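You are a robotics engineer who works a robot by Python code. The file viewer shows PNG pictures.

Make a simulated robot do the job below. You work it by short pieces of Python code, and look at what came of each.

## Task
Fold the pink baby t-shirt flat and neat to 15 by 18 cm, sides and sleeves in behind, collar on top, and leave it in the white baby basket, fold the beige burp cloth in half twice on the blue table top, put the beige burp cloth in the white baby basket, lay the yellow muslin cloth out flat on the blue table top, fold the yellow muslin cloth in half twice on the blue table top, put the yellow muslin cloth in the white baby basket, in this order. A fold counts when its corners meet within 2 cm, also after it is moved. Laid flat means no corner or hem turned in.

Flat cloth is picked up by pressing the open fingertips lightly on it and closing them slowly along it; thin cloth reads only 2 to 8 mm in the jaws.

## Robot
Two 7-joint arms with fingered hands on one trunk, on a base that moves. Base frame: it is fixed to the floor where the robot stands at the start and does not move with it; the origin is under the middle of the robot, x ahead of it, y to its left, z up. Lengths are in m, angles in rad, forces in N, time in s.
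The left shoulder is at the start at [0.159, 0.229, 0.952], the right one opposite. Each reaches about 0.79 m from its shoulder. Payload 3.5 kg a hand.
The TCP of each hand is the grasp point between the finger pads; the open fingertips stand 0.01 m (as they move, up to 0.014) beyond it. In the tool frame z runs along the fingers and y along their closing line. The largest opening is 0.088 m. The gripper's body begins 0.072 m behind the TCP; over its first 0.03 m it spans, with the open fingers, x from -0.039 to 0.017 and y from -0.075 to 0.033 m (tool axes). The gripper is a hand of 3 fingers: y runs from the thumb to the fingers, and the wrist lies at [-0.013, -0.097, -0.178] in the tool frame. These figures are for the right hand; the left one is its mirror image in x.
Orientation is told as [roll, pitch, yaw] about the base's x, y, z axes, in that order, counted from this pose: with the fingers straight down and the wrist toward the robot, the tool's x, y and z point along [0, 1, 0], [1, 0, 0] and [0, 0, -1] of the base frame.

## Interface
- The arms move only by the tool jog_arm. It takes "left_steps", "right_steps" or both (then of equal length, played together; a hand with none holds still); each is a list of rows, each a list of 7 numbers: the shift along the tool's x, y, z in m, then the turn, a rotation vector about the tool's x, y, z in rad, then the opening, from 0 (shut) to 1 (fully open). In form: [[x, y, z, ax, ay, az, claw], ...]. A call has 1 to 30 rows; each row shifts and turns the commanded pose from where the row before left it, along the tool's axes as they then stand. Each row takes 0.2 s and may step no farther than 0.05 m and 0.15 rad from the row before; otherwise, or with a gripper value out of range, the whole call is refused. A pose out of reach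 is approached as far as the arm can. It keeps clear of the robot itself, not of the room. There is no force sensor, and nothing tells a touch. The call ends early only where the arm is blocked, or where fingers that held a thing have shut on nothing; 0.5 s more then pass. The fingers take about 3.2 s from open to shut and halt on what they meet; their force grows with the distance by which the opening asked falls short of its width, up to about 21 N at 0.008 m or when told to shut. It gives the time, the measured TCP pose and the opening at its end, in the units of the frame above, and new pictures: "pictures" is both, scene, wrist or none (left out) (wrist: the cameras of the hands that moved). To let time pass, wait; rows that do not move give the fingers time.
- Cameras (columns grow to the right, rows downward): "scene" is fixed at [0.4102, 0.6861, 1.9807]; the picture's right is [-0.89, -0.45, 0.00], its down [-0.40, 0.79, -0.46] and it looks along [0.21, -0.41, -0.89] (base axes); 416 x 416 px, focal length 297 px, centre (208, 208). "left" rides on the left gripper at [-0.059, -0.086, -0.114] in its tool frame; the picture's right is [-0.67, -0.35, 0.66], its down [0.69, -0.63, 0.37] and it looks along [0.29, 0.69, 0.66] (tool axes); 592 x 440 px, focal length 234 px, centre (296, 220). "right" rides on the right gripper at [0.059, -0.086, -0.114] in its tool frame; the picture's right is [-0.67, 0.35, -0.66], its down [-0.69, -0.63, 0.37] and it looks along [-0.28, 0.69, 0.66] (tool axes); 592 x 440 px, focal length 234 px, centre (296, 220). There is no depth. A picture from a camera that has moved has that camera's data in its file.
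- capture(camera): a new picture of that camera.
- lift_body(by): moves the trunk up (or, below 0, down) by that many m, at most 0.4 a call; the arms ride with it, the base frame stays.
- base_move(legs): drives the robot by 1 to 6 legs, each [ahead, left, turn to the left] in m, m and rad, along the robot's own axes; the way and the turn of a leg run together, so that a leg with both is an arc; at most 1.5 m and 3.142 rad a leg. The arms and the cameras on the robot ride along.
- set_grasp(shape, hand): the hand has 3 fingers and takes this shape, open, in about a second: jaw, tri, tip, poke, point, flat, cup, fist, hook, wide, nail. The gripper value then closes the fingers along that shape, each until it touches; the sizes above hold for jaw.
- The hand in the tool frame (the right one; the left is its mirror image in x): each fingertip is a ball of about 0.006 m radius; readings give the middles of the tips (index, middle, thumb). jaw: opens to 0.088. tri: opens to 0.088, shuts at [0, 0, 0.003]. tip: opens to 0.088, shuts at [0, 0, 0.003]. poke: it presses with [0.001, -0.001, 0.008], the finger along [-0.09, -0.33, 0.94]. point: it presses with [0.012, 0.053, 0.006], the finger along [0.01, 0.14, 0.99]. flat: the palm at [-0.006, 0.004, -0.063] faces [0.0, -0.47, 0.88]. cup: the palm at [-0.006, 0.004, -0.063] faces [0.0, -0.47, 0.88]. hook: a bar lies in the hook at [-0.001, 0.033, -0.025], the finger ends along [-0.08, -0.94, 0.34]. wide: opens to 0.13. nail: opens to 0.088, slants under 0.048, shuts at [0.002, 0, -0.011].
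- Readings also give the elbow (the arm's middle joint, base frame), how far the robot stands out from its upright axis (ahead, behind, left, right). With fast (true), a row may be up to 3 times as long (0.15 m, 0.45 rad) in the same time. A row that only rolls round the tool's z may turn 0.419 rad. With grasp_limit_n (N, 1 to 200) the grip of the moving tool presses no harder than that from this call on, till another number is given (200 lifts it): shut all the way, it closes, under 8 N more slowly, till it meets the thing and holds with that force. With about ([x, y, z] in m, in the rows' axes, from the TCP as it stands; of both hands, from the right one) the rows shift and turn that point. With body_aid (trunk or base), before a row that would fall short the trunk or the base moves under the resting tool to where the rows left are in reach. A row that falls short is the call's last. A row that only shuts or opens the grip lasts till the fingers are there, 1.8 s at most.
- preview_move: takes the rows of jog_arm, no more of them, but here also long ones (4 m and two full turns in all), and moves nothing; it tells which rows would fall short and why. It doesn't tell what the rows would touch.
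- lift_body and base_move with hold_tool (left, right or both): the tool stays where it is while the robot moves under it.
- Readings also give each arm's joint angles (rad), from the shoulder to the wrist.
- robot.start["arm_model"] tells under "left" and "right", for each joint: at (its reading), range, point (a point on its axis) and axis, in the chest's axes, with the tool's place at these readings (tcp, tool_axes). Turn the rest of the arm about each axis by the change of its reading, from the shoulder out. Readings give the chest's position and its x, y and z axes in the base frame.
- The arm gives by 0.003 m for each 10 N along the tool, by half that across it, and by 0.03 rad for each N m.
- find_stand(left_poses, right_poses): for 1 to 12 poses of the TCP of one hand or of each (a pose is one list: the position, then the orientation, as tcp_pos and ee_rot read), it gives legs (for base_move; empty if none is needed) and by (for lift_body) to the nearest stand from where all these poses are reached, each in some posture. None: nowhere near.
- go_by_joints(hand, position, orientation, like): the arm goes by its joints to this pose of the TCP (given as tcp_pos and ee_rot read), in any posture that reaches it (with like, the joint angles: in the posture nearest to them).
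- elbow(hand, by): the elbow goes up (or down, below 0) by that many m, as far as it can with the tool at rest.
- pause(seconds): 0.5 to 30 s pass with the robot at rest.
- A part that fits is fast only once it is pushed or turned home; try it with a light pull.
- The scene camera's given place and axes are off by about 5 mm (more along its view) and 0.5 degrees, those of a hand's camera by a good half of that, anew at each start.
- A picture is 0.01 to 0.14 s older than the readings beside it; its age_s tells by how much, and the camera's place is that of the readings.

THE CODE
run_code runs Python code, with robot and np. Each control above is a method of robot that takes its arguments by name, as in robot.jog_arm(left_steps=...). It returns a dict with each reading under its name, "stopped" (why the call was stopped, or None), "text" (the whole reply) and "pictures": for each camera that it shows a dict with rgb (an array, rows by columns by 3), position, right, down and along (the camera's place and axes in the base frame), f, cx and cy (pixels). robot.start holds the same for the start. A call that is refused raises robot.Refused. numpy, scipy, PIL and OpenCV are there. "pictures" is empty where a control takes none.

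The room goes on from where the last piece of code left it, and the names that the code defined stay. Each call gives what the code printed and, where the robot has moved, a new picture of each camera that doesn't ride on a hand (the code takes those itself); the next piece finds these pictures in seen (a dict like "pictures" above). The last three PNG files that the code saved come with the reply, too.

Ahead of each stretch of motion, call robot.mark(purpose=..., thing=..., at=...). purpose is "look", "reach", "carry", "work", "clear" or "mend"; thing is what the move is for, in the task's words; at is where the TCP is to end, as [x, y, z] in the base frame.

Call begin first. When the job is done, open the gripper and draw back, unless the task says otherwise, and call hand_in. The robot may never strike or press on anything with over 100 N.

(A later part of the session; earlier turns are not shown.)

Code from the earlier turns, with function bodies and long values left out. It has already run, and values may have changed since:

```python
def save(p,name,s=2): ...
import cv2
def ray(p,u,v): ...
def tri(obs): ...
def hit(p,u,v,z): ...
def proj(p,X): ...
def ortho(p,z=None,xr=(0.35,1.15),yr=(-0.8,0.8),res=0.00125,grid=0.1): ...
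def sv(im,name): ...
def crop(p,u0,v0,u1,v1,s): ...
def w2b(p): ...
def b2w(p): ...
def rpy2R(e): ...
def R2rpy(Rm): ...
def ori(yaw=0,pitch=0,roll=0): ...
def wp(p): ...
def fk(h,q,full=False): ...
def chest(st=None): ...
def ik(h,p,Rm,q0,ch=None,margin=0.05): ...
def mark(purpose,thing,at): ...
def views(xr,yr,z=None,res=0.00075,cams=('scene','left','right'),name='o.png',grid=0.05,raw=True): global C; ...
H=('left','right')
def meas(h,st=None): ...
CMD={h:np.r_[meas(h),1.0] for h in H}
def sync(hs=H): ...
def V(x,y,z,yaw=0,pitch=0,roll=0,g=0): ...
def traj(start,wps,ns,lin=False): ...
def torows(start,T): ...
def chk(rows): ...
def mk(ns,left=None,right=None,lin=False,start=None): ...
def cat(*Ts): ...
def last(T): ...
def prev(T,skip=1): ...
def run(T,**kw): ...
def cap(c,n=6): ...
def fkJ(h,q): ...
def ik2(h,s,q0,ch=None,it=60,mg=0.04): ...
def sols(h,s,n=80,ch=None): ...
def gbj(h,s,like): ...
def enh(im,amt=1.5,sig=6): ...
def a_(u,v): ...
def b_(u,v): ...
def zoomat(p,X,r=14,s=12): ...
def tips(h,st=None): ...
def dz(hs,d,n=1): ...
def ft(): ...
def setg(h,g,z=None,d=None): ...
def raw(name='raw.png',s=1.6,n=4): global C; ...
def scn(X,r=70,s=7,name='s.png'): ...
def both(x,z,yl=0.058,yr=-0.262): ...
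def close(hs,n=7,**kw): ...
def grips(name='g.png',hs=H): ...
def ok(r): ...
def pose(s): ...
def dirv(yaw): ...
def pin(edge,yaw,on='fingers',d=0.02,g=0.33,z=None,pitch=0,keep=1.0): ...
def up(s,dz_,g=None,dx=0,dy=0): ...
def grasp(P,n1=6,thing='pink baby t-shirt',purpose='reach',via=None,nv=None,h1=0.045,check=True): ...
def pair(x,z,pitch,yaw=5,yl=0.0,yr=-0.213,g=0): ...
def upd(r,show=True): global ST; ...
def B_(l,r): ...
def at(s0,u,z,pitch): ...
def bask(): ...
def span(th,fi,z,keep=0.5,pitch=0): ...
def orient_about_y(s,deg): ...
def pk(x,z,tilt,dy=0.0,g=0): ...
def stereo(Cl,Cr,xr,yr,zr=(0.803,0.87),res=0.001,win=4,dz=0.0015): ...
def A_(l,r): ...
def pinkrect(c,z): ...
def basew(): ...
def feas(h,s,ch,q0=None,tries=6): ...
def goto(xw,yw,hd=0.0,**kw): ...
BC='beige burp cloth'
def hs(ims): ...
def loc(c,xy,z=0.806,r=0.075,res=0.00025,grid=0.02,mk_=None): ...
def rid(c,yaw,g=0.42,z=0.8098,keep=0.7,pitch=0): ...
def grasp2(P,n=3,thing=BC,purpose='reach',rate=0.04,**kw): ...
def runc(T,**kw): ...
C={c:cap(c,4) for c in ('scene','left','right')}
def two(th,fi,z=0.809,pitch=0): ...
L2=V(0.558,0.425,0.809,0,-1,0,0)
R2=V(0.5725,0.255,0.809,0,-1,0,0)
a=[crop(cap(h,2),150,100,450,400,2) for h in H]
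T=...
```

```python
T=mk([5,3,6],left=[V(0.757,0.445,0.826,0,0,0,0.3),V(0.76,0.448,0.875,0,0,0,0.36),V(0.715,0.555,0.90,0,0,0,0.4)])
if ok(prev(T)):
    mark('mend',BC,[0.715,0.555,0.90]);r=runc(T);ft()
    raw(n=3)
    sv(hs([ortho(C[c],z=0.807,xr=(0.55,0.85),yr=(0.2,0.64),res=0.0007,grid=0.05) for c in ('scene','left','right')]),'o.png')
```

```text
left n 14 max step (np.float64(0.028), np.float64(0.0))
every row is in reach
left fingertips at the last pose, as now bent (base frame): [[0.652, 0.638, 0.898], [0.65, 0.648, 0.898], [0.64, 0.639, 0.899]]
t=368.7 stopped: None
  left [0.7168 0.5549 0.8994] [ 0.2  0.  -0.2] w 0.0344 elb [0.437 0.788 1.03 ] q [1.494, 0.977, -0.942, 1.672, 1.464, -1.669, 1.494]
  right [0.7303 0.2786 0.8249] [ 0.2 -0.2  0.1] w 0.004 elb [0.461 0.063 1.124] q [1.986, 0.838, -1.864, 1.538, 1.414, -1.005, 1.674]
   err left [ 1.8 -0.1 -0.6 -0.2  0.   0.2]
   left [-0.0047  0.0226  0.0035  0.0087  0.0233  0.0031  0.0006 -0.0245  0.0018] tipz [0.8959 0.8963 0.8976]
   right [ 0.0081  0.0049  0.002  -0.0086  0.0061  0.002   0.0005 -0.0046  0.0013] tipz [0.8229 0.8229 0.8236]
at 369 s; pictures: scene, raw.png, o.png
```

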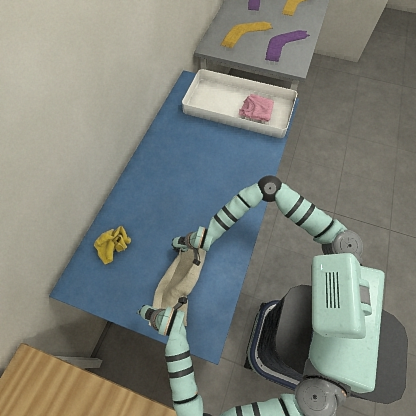

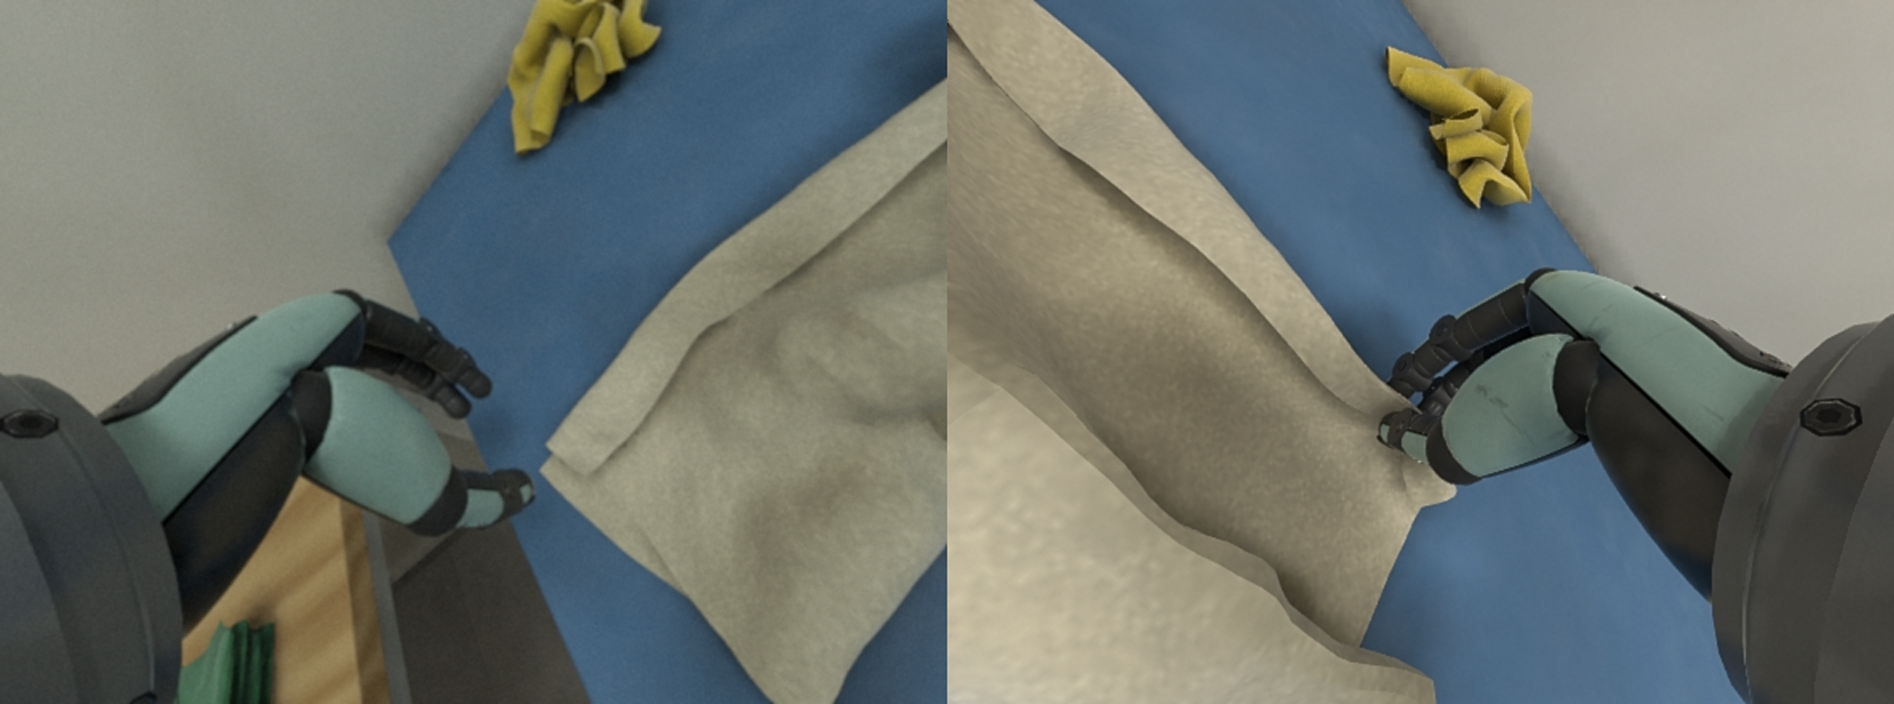

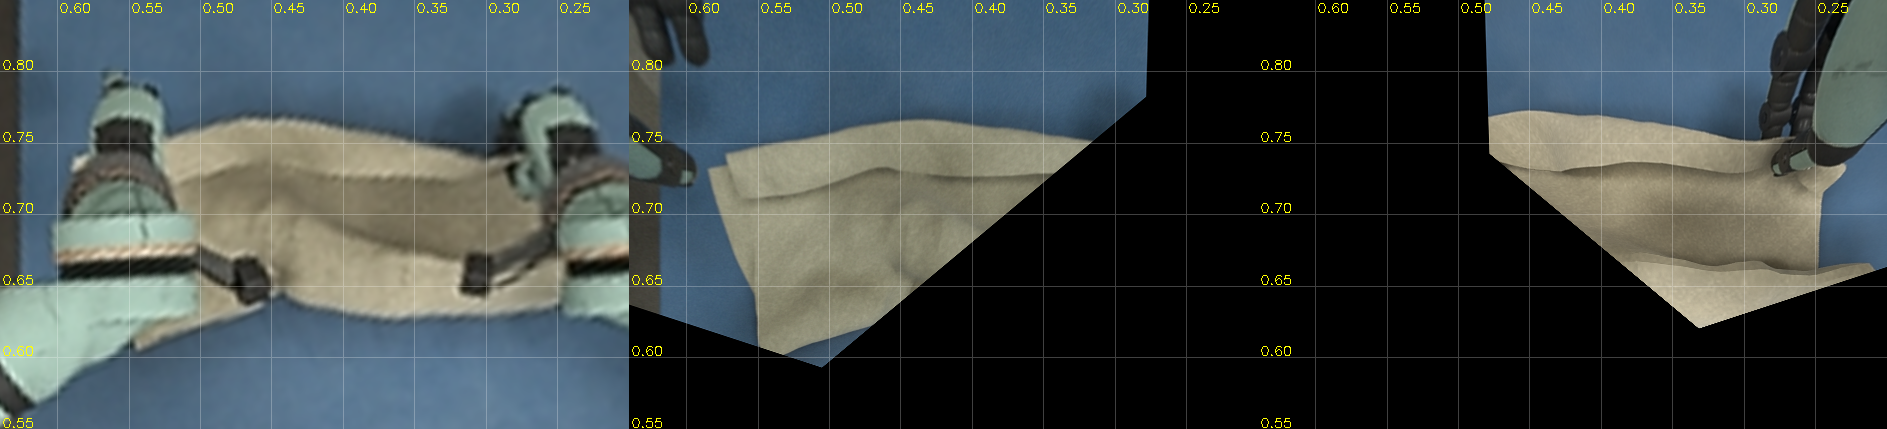

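```python
L0_=two((0.682,0.529),(0.752,0.544),z=0.8145)
print(L0_);Cp=dict(C)
T=mk([5],left=[up(L0_,0.018)])
mark('reach',BC,L0_[:3]);run(T)
C={c:cap(c,3) for c in ('scene','left','right')}
sv(np.hstack([enh(crop(Cp['left'],300,220,460,380,5)),enh(crop(C['left'],260,200,420,360,5))]),'g.png')
```

```text
[ 0.717   0.5365  0.8145 12.0948  0.      0.      0.6771]
t=370.2 stopped: None
  left [0.7185 0.5358 0.8319] [ 0.1  0.1 12.1] w 0.0588 elb [0.449 0.76  0.999] q [1.445, 0.85, -1.042, 1.621, 1.311, -1.735, 1.808]
  right [0.7306 0.2784 0.8254] [ 0.2 -0.2  0.1] w 0.004 elb [0.461 0.063 1.124] q [1.986, 0.838, -1.864, 1.538, 1.415, -1.005, 1.67]
   err left [ 1.5 -0.7 -0.6  0.   0.1  0.1]
at 370 s; pictures: scene, g.png
```

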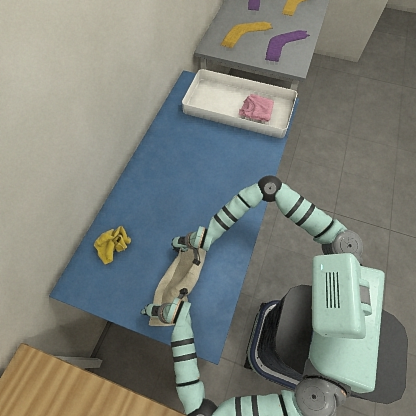

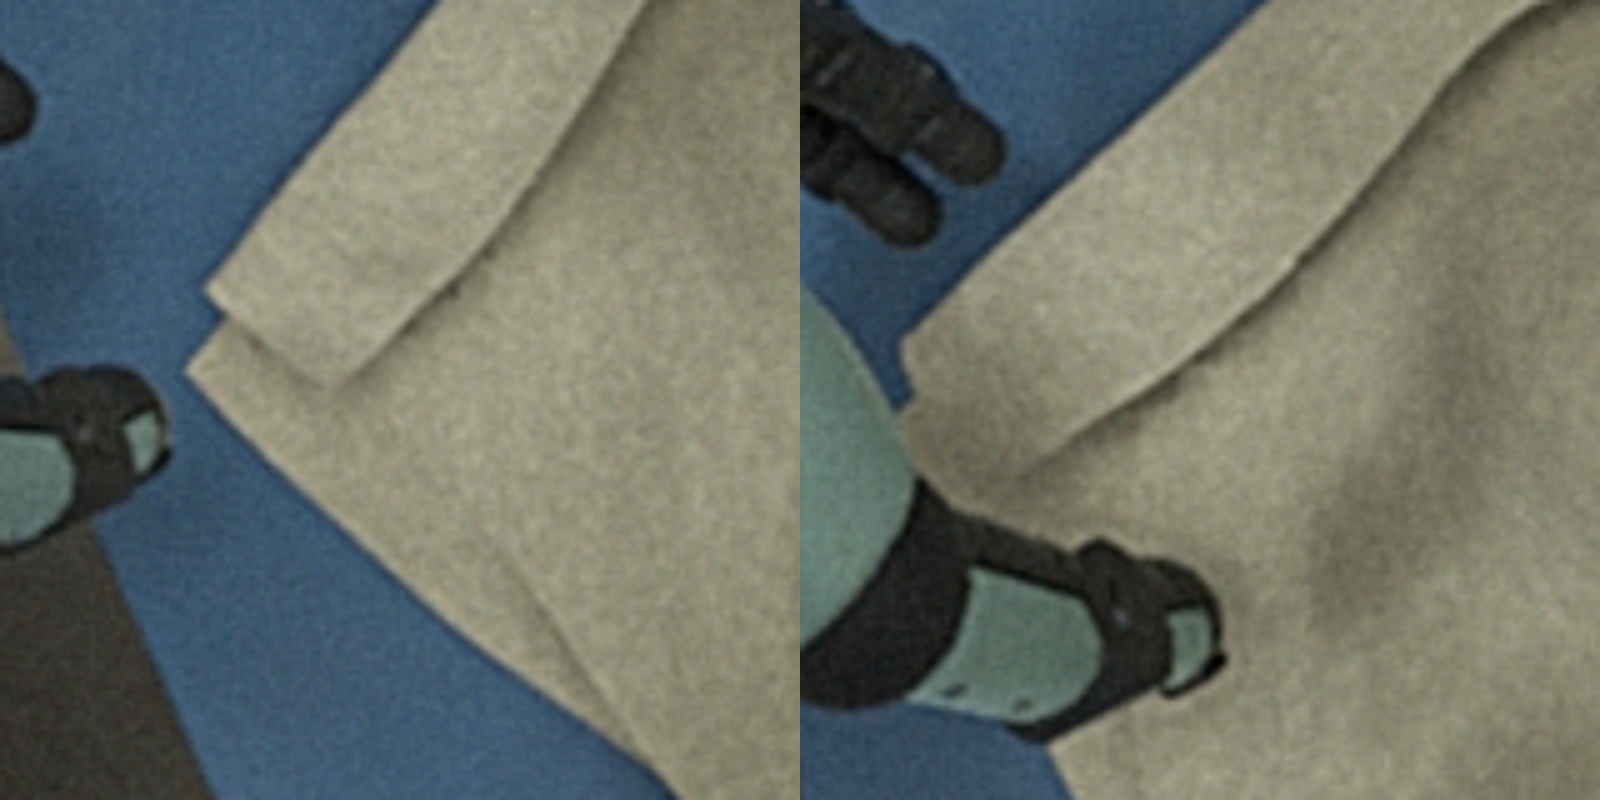

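```python
print('flap corner',tri([(Cp['left'],300+330/5,220+388/5),(C['left'],260+(1010-800)/5,200+478/5)]))
print('fold end',tri([(Cp['left'],300+205/5,220+290/5),(C['left'],260+(902-800)/5,200+345/5)]))
print('kink',tri([(Cp['left'],300+455/5,220+278/5),(C['left'],260+(1270-800)/5,200+292/5)]))
print(tips('left'))
```

```text
flap corner (array([0.7121, 0.5621, 0.8059]), [0.0002, 0.0002])
fold end (array([0.736 , 0.5689, 0.8171]), [0.0008, 0.0008])
kink (array([0.7492, 0.5427, 0.7312]), [0.0058, 0.0058])
[[0.7531 0.5385 0.8294]
 [0.7523 0.5521 0.8289]
 [0.683  0.5278 0.8291]]
at 370 s; pictures: none, as the robot has not moved
```

```python
L0_=two((0.697,0.536),(0.752,0.547),z=0.8155);L1_=V(0.724,0.5415,0.8155,11.3,0,0,0)
T=mk([3],left=[L0_]);mark('reach',BC,L1_[:3]);run(T)
a=crop(cap('left',2),200,150,420,370,4)
runc(mk([11,1],left=[L1_,L1_],lin=True));ft()
sv(np.hstack([a,crop(cap('left',2),200,150,420,370,4)]),'g.png')
```

```text
t=371.4 stopped: None
  left [0.7263 0.5413 0.8151] [ 0.1  0.1 11.6] w 0.0409 elb [0.448 0.76  0.993] q [1.424, 0.843, -1.063, 1.578, 1.262, -1.656, 1.754]
  right [0.7307 0.2784 0.8255] [ 0.2 -0.2  0.1] w 0.004 elb [0.461 0.063 1.124] q [1.984, 0.836, -1.864, 1.534, 1.414, -1.004, 1.67]
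   err left [ 1.8 -0.2 -0.4  0.3  0.1  0.1]
t=374.9 stopped: None
  left [0.7262 0.5414 0.8149] [ 0.1  0.2 11.6] w 0.0042 elb [0.448 0.76  0.993] q [1.424, 0.843, -1.061, 1.578, 1.264, -1.656, 1.754]
  right [0.7307 0.2784 0.8252] [ 0.2 -0.2  0.1] w 0.004 elb [0.461 0.063 1.124] q [1.984, 0.836, -1.864, 1.534, 1.414, -1.004, 1.67]
   err left [ 2.2 -0.1 -0.6  0.3  0.2  0.1]
   left [-0.0035  0.0056  0.0015  0.0093  0.0048  0.0019  0.0007  0.0012 -0.0016] tipz [0.8134 0.813  0.8165]
   right [ 0.0081  0.0049  0.002  -0.0086  0.0061  0.002   0.0005 -0.0046  0.0013] tipz [0.8232 0.8232 0.8239]
at 375 s; pictures: scene, g.png
```

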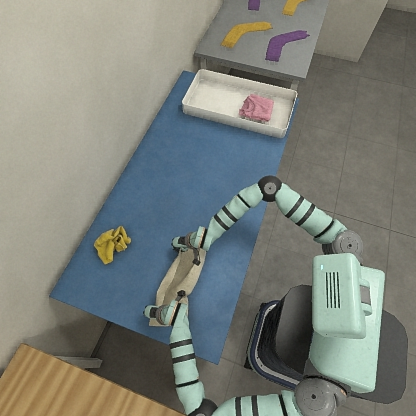

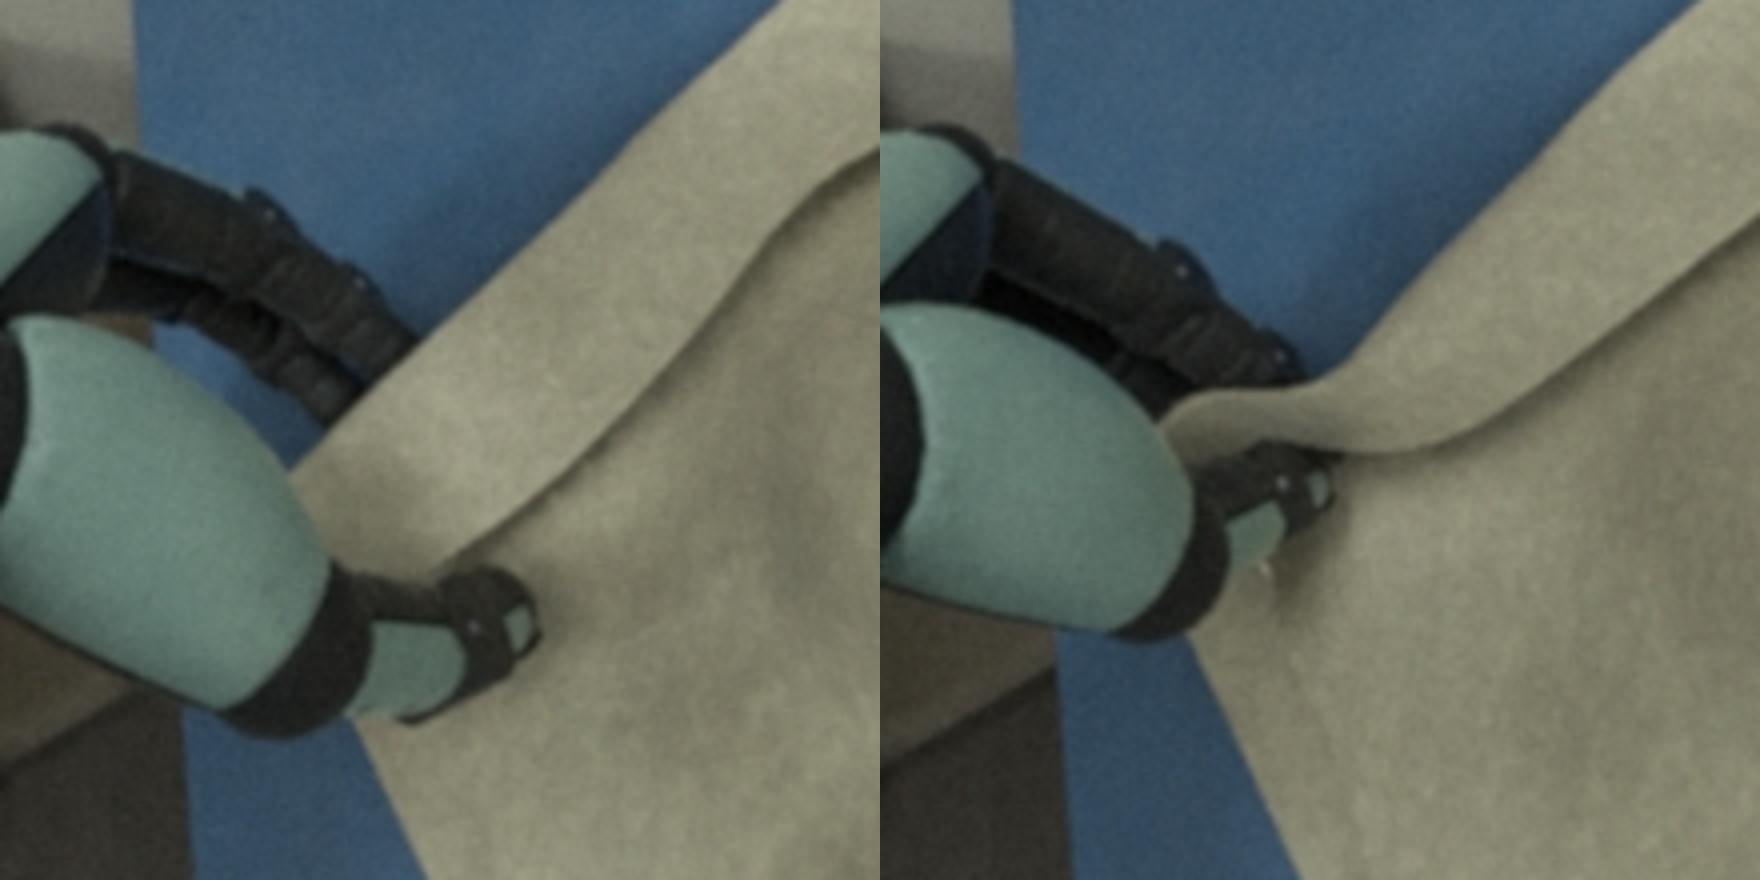

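```python
R0_=two((0.722,0.277),(0.780,0.277),z=0.8165)
T=mk([2,10],left=[up(CMD['left'],0.012),up(CMD['left'],0.03,dy=-0.003)],right=[V(0.729,0.2775,0.8175,0,0,0,0),R0_],lin=True)
if ok(prev(T)):
    mark('mend',BC,R0_[:3]);runc(T);ft();raw(n=2)
```

```text
left n 12 max step (np.float64(0.006), np.float64(0.0))
right n 12 max step (np.float64(0.004), np.float64(0.0))
every row is in reach
left fingertips at the last pose, as now bent (base frame): [[0.661, 0.62, 0.843], [0.656, 0.633, 0.843], [0.655, 0.623, 0.846]]
right fingertips at the last pose, as now bent (base frame): [[0.716, 0.376, 0.814], [0.719, 0.359, 0.814], [0.707, 0.368, 0.815]]
t=377.9 stopped: None
  left [0.7259 0.5386 0.845 ] [ 0.1  0.2 11.6] w 0.0021 elb [0.451 0.759 1.008] q [1.473, 0.857, -1.04, 1.593, 1.337, -1.723, 1.768]
  right [0.7517 0.278  0.8159] [ 0.2 -0.2 -0.1] w 0.0443 elb [0.467 0.073 1.11 ] q [1.946, 0.789, -1.847, 1.414, 1.436, -0.97, 1.581]
   err left [ 1.9  0.1 -0.5  0.3  0.2  0.1]
   err right [ 0.7  1.  -0.6 -0.1 -0.2  0.2]
   left [-0.0063  0.005   0.0029  0.0093  0.0048  0.0019 -0.0003  0.0009 -0.0015] tipz [0.8421 0.8431 0.8465]
   right [ 0.0045  0.029   0.0029 -0.0099  0.0285  0.0029  0.0005 -0.0283  0.003 ] tipz [0.8131 0.8131 0.8128]
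at 378 s; pictures: scene, raw.png
```

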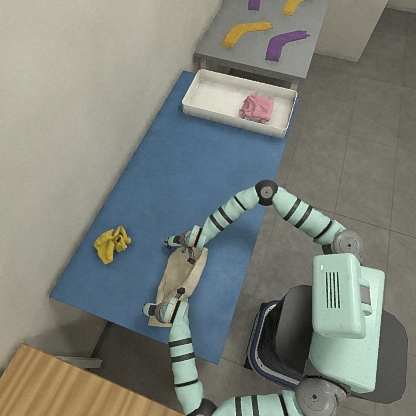

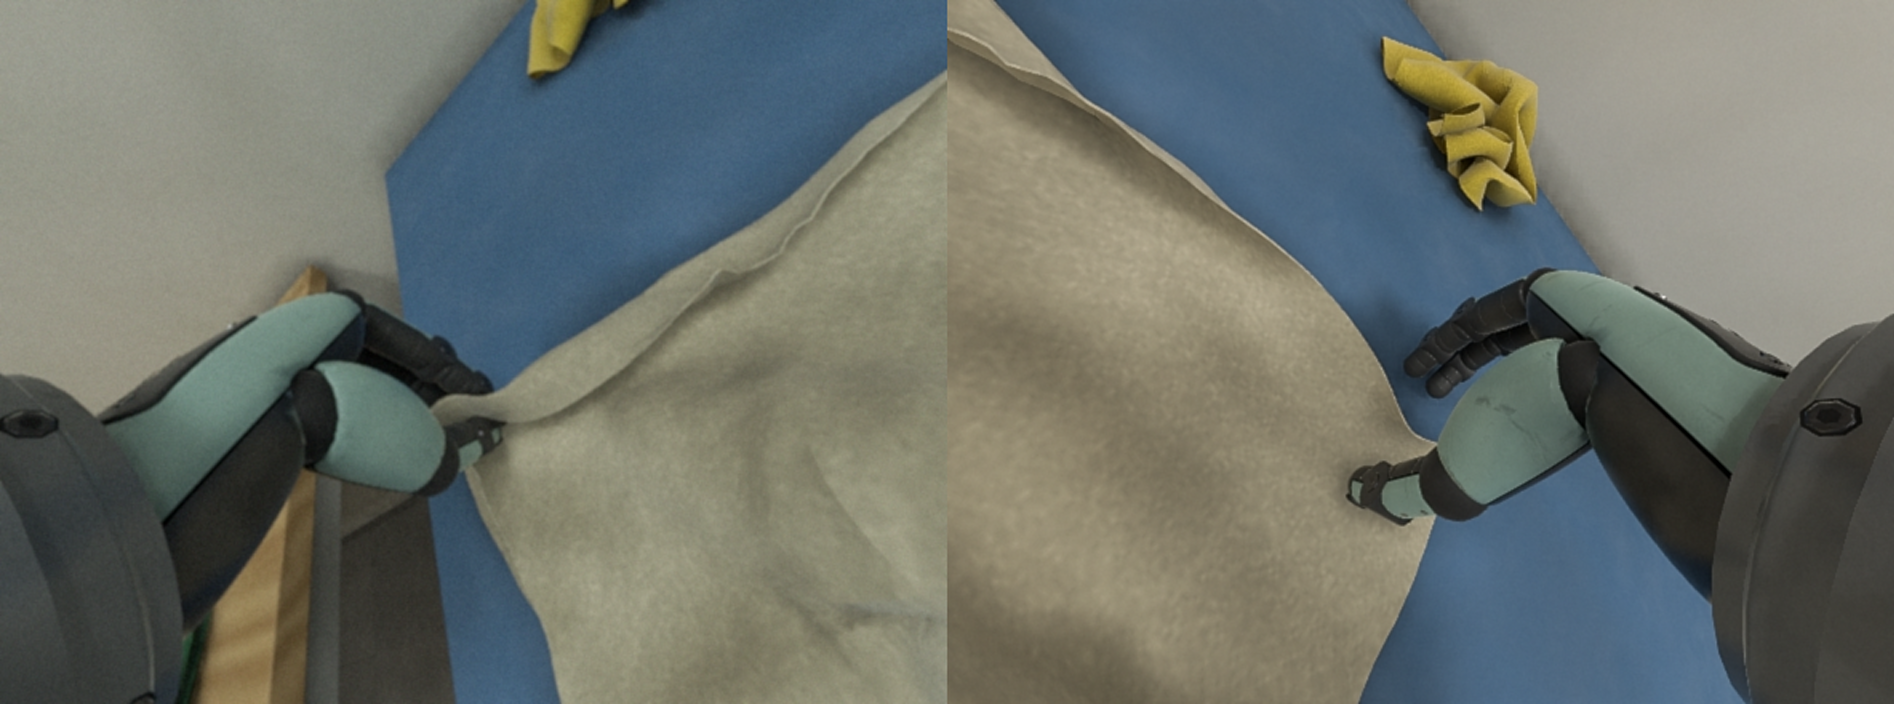

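```python
C={c:cap(c,4) for c in ('scene','left','right')}
sv(hs([ortho(C[c],z=0.807,xr=(0.55,0.85),yr=(0.2,0.64),res=0.0007,grid=0.05) for c in ('scene','left','right')]),'o.png')
sv(np.hstack([enh(crop(C['left'],240,210,420,390,5)),enh(crop(C['right'],190,160,370,340,5))]),'g.png')
scn([0.7,0.42,0.82],r=65,s=8)
```

```text
at 378 s; pictures: o.png, g.png, s.png
```

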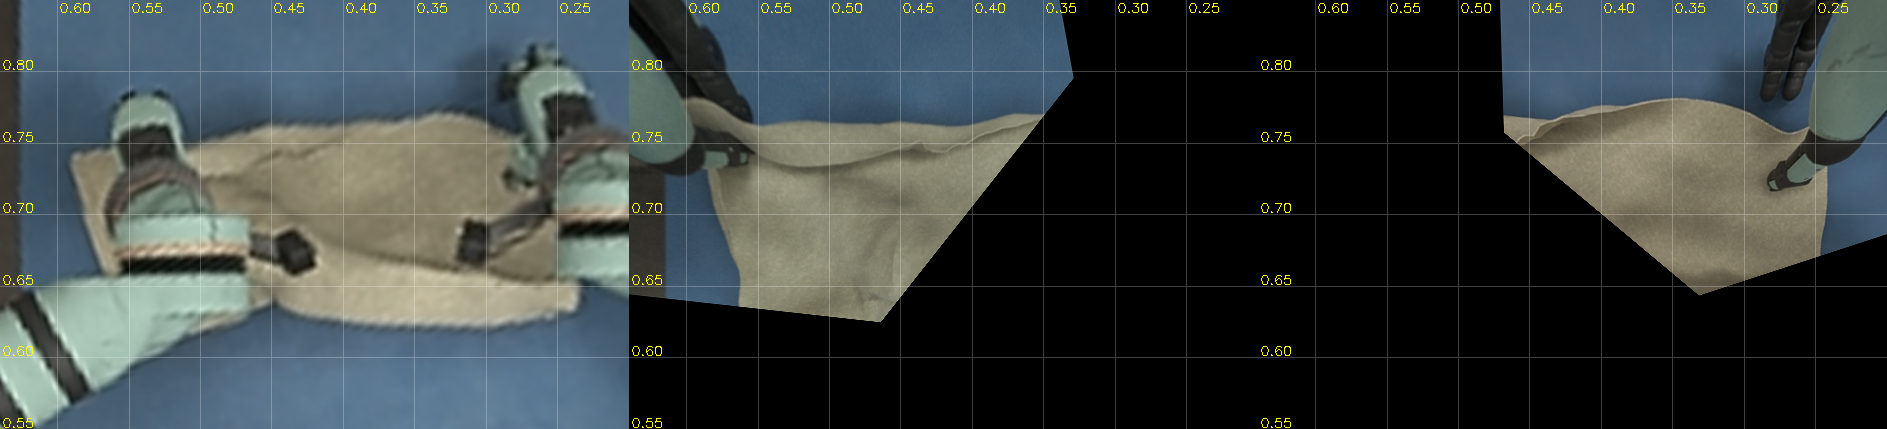

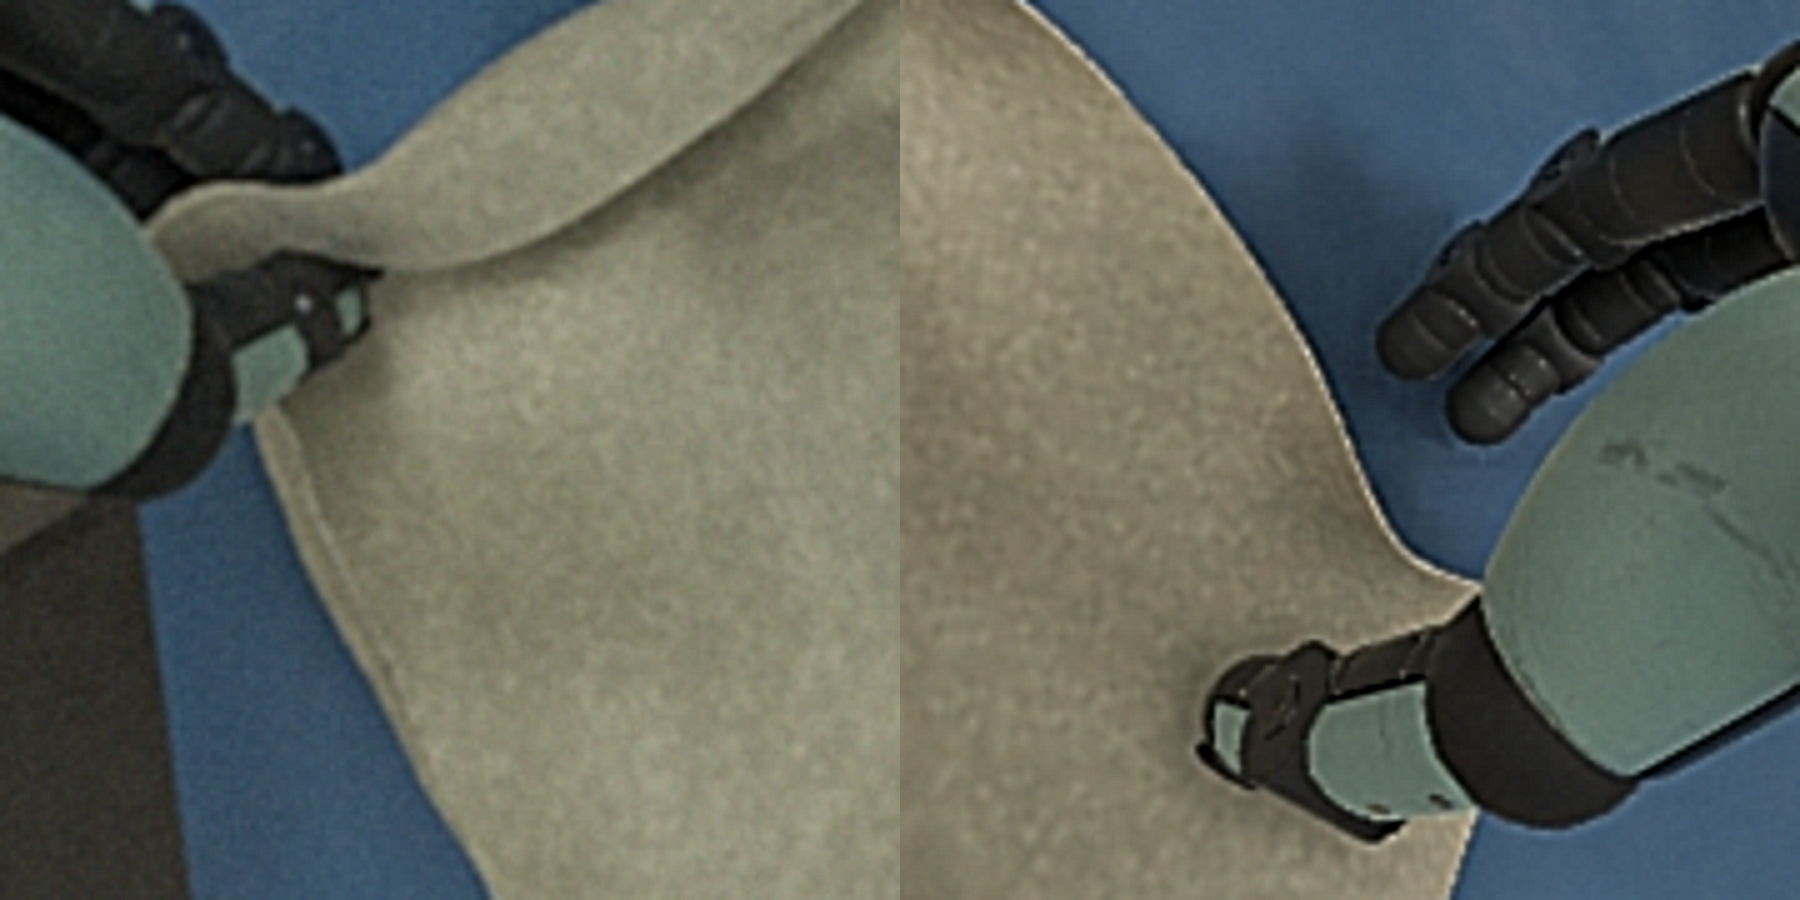

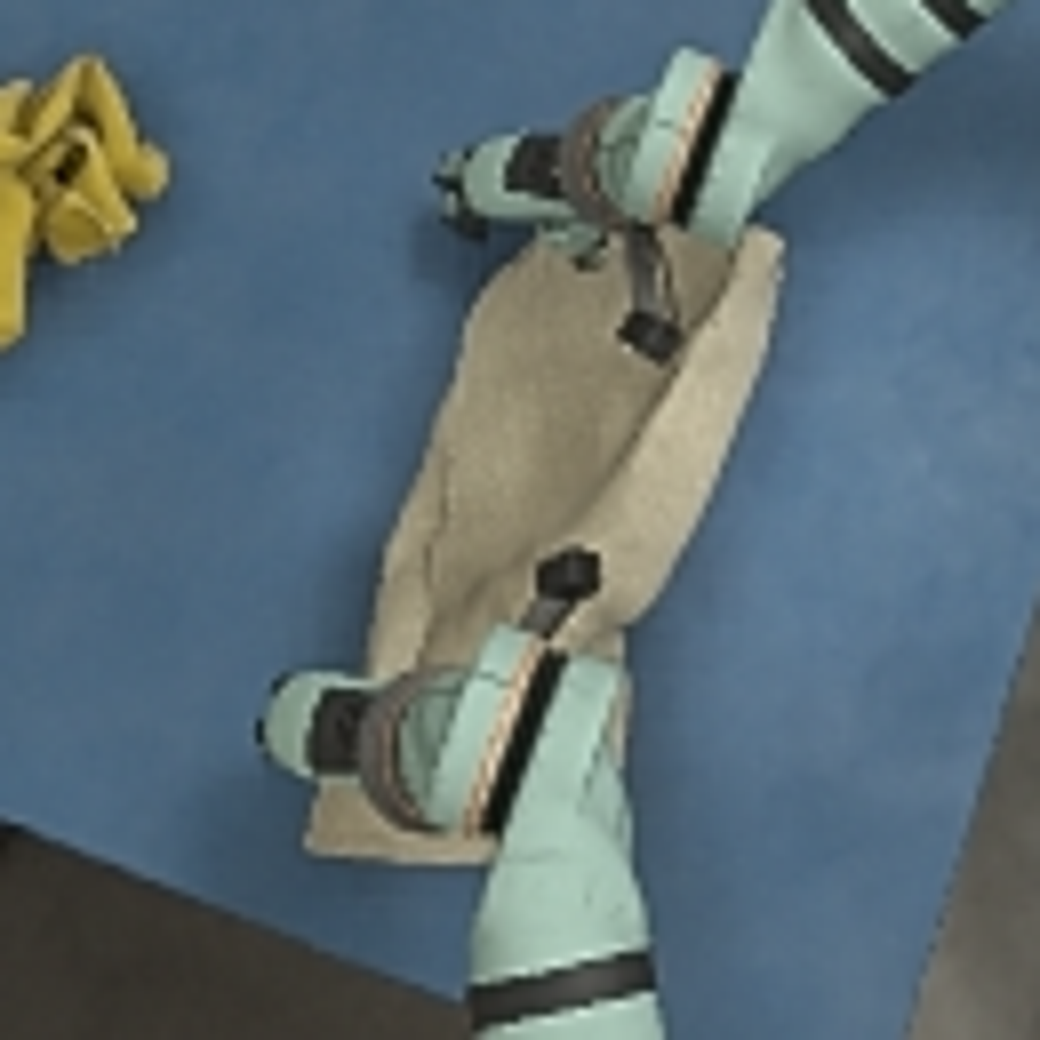

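```python
R1_=V(0.733,0.271,0.8165,0,0,0,0)
mark('reach',BC,R1_[:3])
runc(mk([11,1],right=[R1_,R1_],lin=True));ft()
a=crop(cap('right',2),170,150,390,370,4)
T=mk([4],left=[V(0.72,0.538,0.89,5,0,0,0)],right=[V(0.727,0.268,0.885,0,0,0,0)])
mark('mend',BC,[0.727,0.268,0.885]);runc(T);ft()
raw(n=2);sv(a,'g.png');scn([0.7,0.42,0.82],r=65,s=7)
```

```text
t=380.8 stopped: None
  left [0.7258 0.5386 0.8449] [ 0.2  0.2 11.6] w 0.0021 elb [0.451 0.759 1.008] q [1.473, 0.855, -1.042, 1.592, 1.337, -1.721, 1.766]
  right [0.7345 0.2723 0.8164] [ 0.2 -0.2  0.1] w 0.0 elb [0.461 0.063 1.12 ] q [1.97, 0.834, -1.88, 1.515, 1.398, -0.972, 1.658]
   err right [ 1.5  1.3 -0.1  0.1 -0.2  0.2]
   left [-0.0063  0.005   0.0029  0.0093  0.0048  0.0019 -0.0003  0.0009 -0.0015] tipz [0.842  0.843  0.8464]
   right [ 0.0053  0.0054  0.0039 -0.0103  0.0032  0.0035 -0.0005 -0.0073  0.003 ] tipz [0.8125 0.8129 0.8134]
t=383.4 stopped: None
  left [0.7217 0.5378 0.8894] [-0.1  0.2  5.2] w 0.0021 elb [0.448 0.769 1.028] q [1.52, 0.908, -0.988, 1.63, 1.436, -1.724, 1.637]
  right [0.7284 0.2692 0.8843] [ 0.2 -0.2  0.1] w 0.0 elb [0.446 0.05  1.156] q [2.084, 0.915, -1.838, 1.574, 1.559, -1.072, 1.585]
   err left [ 1.7 -0.2 -0.6  0.2  0.2 -0.1]
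   err right [ 1.4  1.2 -0.7  0.1 -0.2  0.2]
   left [-0.0063  0.005   0.0029  0.0093  0.0048  0.0019 -0.0003  0.0009 -0.0015] tipz [0.8865 0.8875 0.8909]
   right [ 0.0057  0.0024  0.0041 -0.0099  0.0011  0.0031 -0.0006 -0.0032  0.0018] tipz [0.8802 0.8812 0.8825]
at 384 s; pictures: scene, raw.png, g.png, s.png
```

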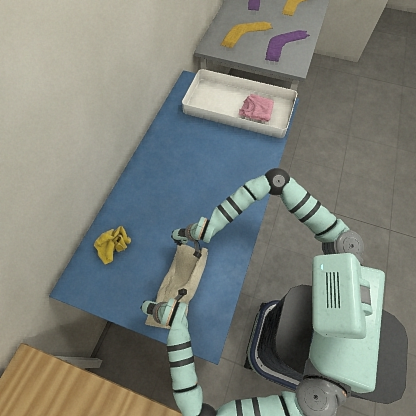

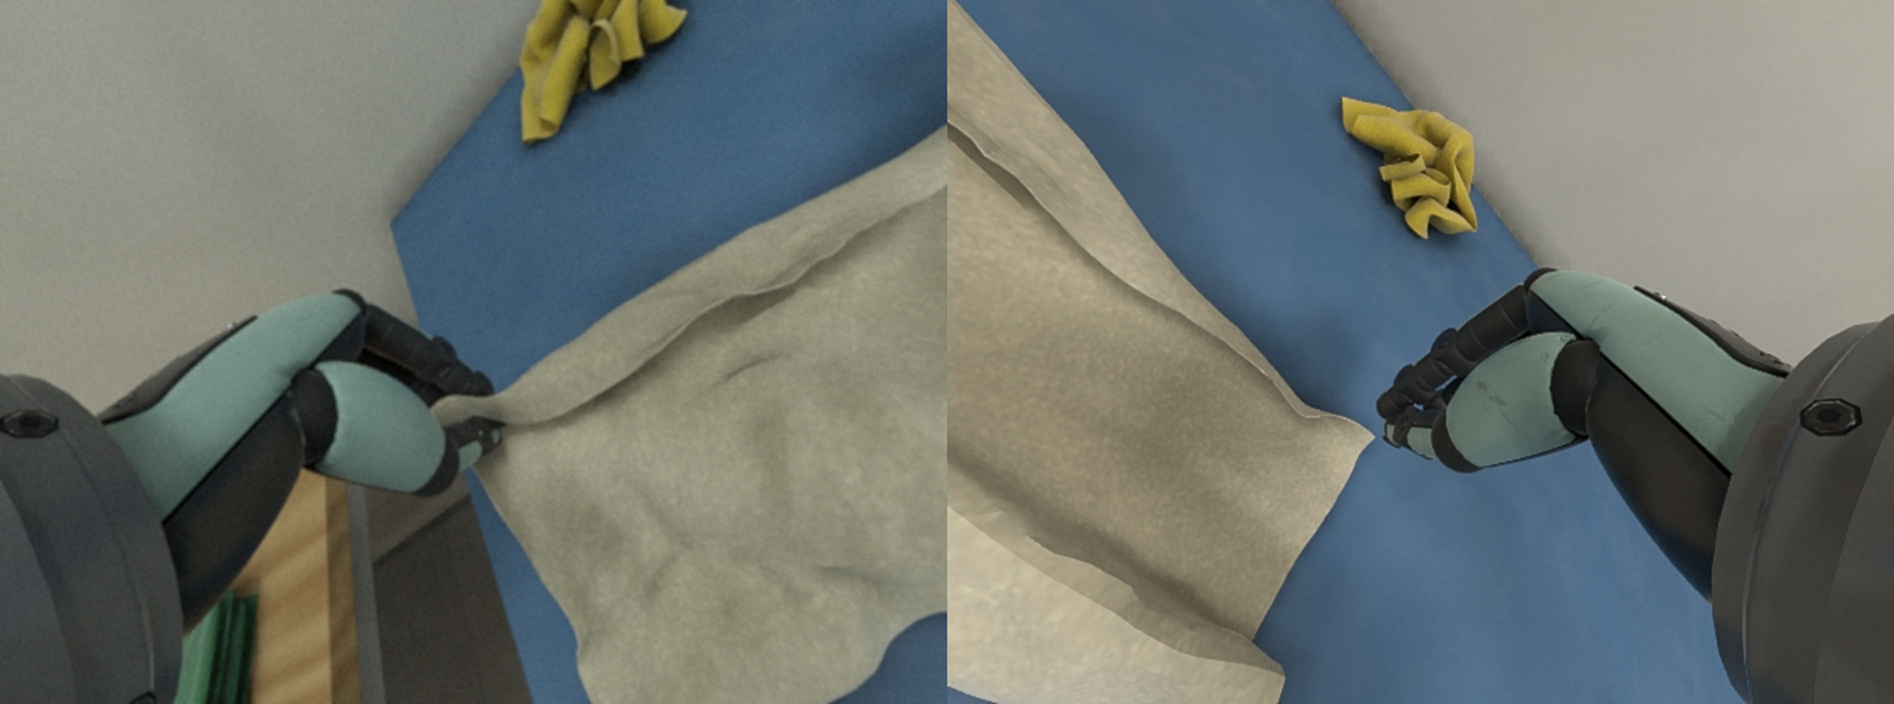

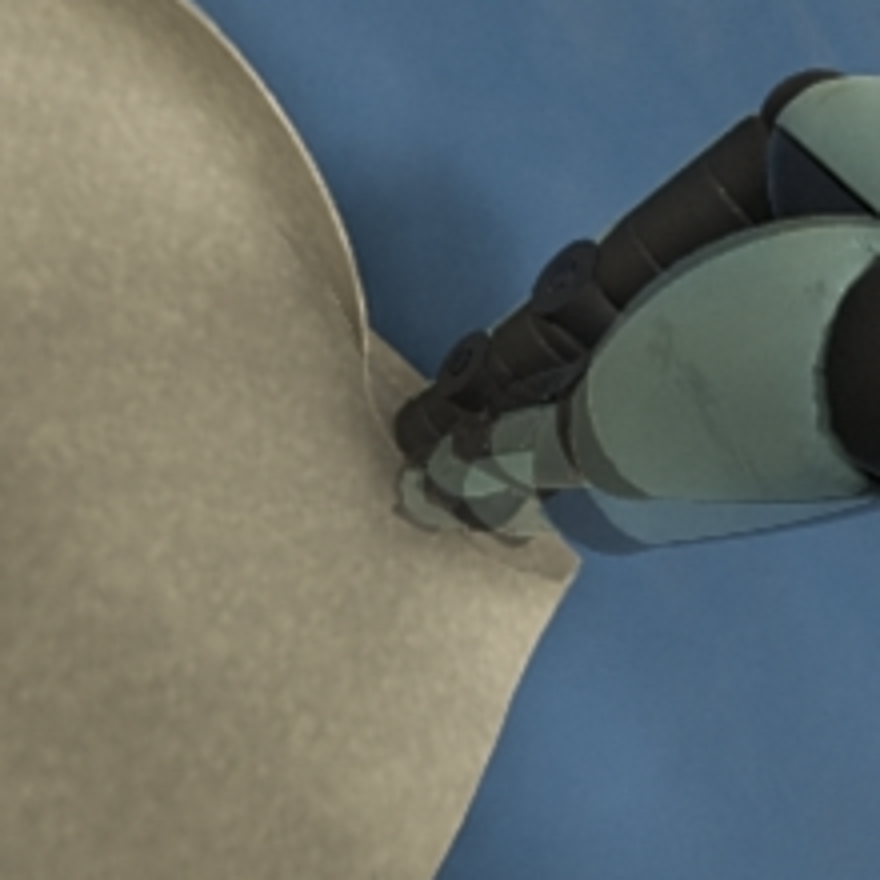

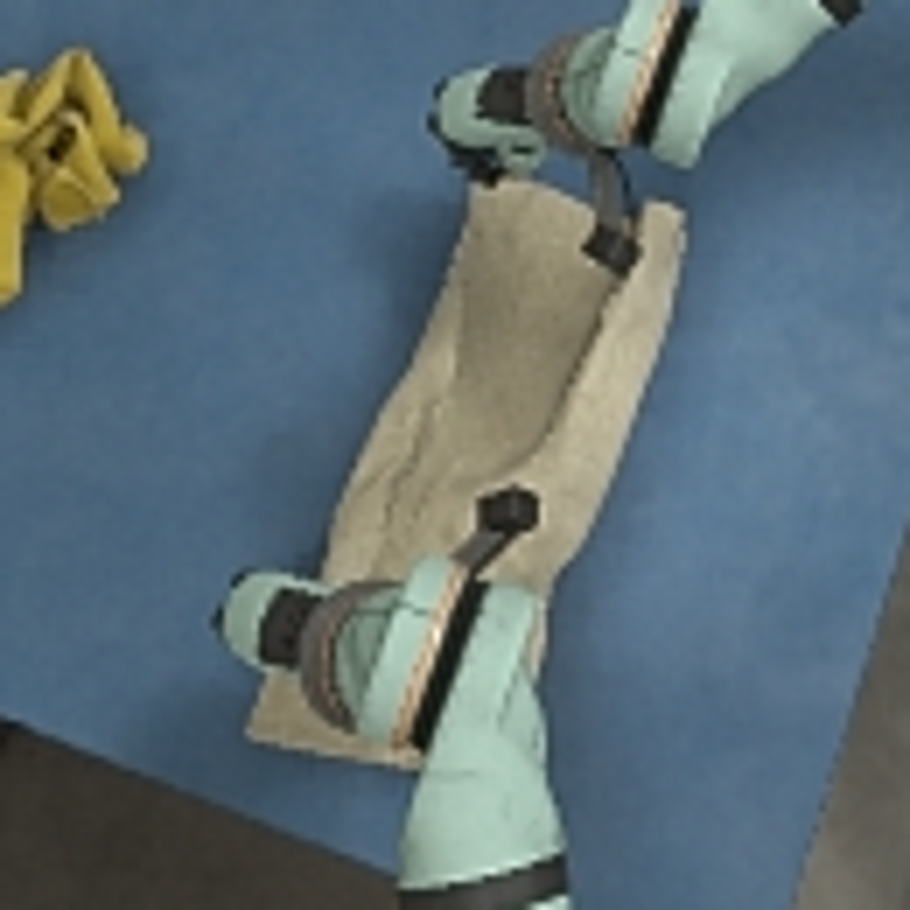

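```python
C={c:cap(c,4) for c in ('scene','left','right')}
def sc(X,r,s,u,v):
    u0,v0=proj(C['scene'],np.array(X)).astype(int);return (C['scene'],max(0,u0-r)+u/s,max(0,v0-r)+v/s)
print(tri([(C['right'],267.5,273),sc([0.7,0.42,0.82],65,7,472,186)]))
for z in (0.806,0.82,0.835): print(z,hit(C['right'],267.5,273,z),hit(C['right'],(1305-947)/1.6,408/1.6,z),hit(C['right'],(1240-947)/1.6,345/1.6,z))
sv(hs([ortho(C[c],z=0.82,xr=(0.6,0.82),yr=(0.2,0.42),res=0.0004,grid=0.02) for c in ('scene','left','right')]),'o.png')
sv(enh(crop(C['right'],120,150,340,370,4)),'g.png')
```

```text
(array([0.7526, 0.2622, 0.824 ]), [0.0094, 0.0094])
0.806 [0.7624 0.2447 0.806 ] [0.7466 0.2908 0.806 ] [0.7501 0.339  0.806 ]
0.82 [0.7537 0.2508 0.82  ] [0.739  0.2935 0.82  ] [0.7423 0.3382 0.82  ]
0.835 [0.7444 0.2573 0.835 ] [0.7309 0.2964 0.835 ] [0.7339 0.3374 0.835 ]
at 384 s; pictures: o.png, g.png
```

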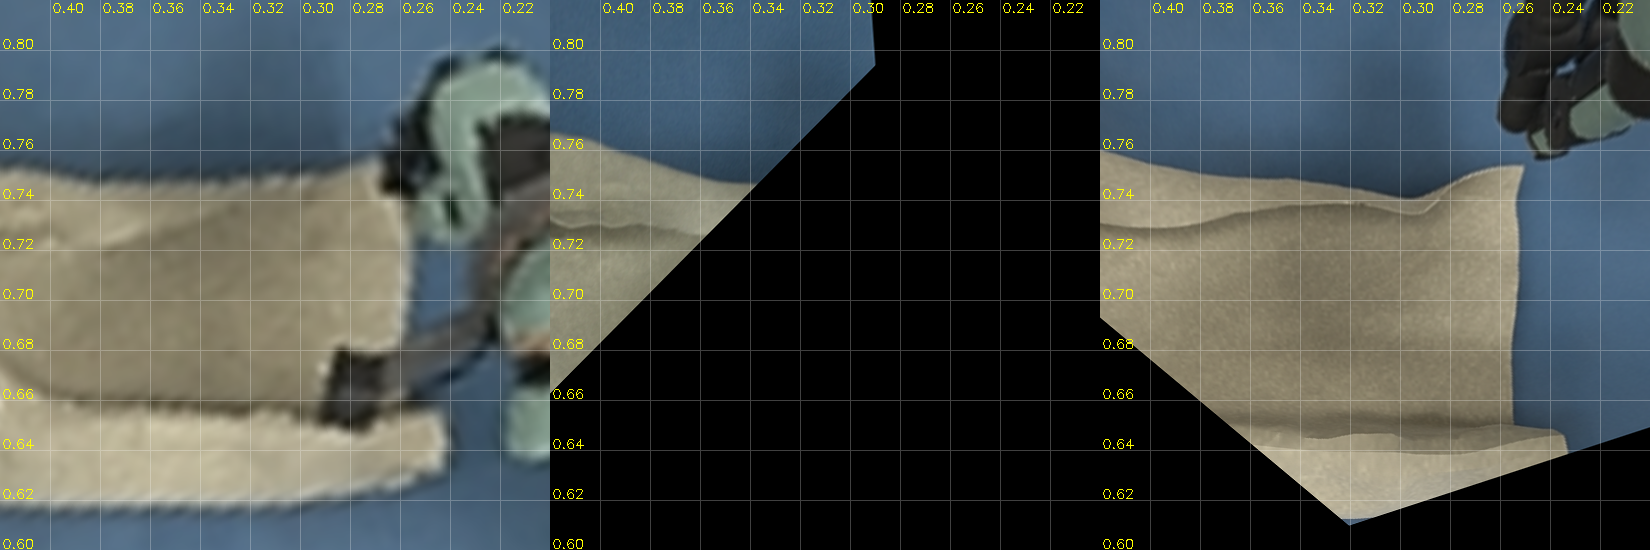

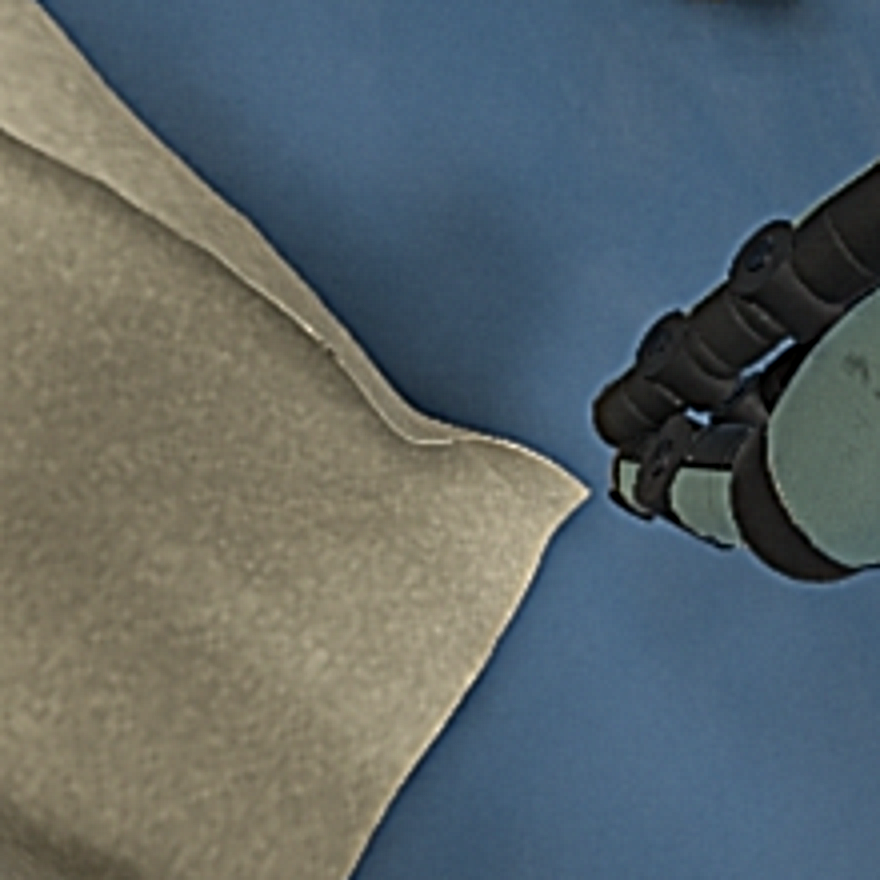

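```python
Cp=dict(C)
T=mk([9],right=[V(0.742,0.283,0.852,0,0,0,0.5)])
mark('mend',BC,[0.742,0.283,0.852]);run(T)
C={c:cap(c,4) for c in ('scene','left','right')}
sv(np.hstack([enh(crop(Cp['right'],160,190,320,350,5)),enh(crop(C['right'],180,190,340,350,5))]),'g.png')
Z,Q=stereo(Cp['right'],C['right'],(0.66,0.78),(0.23,0.37),zr=(0.80,0.86),dz=0.001,win=5)
im=cv2.applyColorMap(np.clip((Z-0.803)/0.04*255,0,255).astype(np.uint8),cv2.COLORMAP_JET)[...,::-1].copy();im[Q<0.3]=0
sv(cv2.resize(im,None,fx=5,fy=5,interpolation=0),'z.png')
```

```text
t=386.0 stopped: None
  left [0.7218 0.5376 0.8896] [-0.1  0.2  5.2] w 0.0021 elb [0.449 0.769 1.028] q [1.522, 0.908, -0.988, 1.628, 1.436, -1.726, 1.639]
  right [0.743  0.2846 0.8509] [ 0.2 -0.2  0.1] w 0.0412 elb [0.461 0.07  1.133] q [2.014, 0.822, -1.834, 1.473, 1.506, -1.031, 1.59]
   err right [ 1.   1.6 -1.1  0.1 -0.2  0.2]
at 386 s; pictures: scene, g.png, z.png
```

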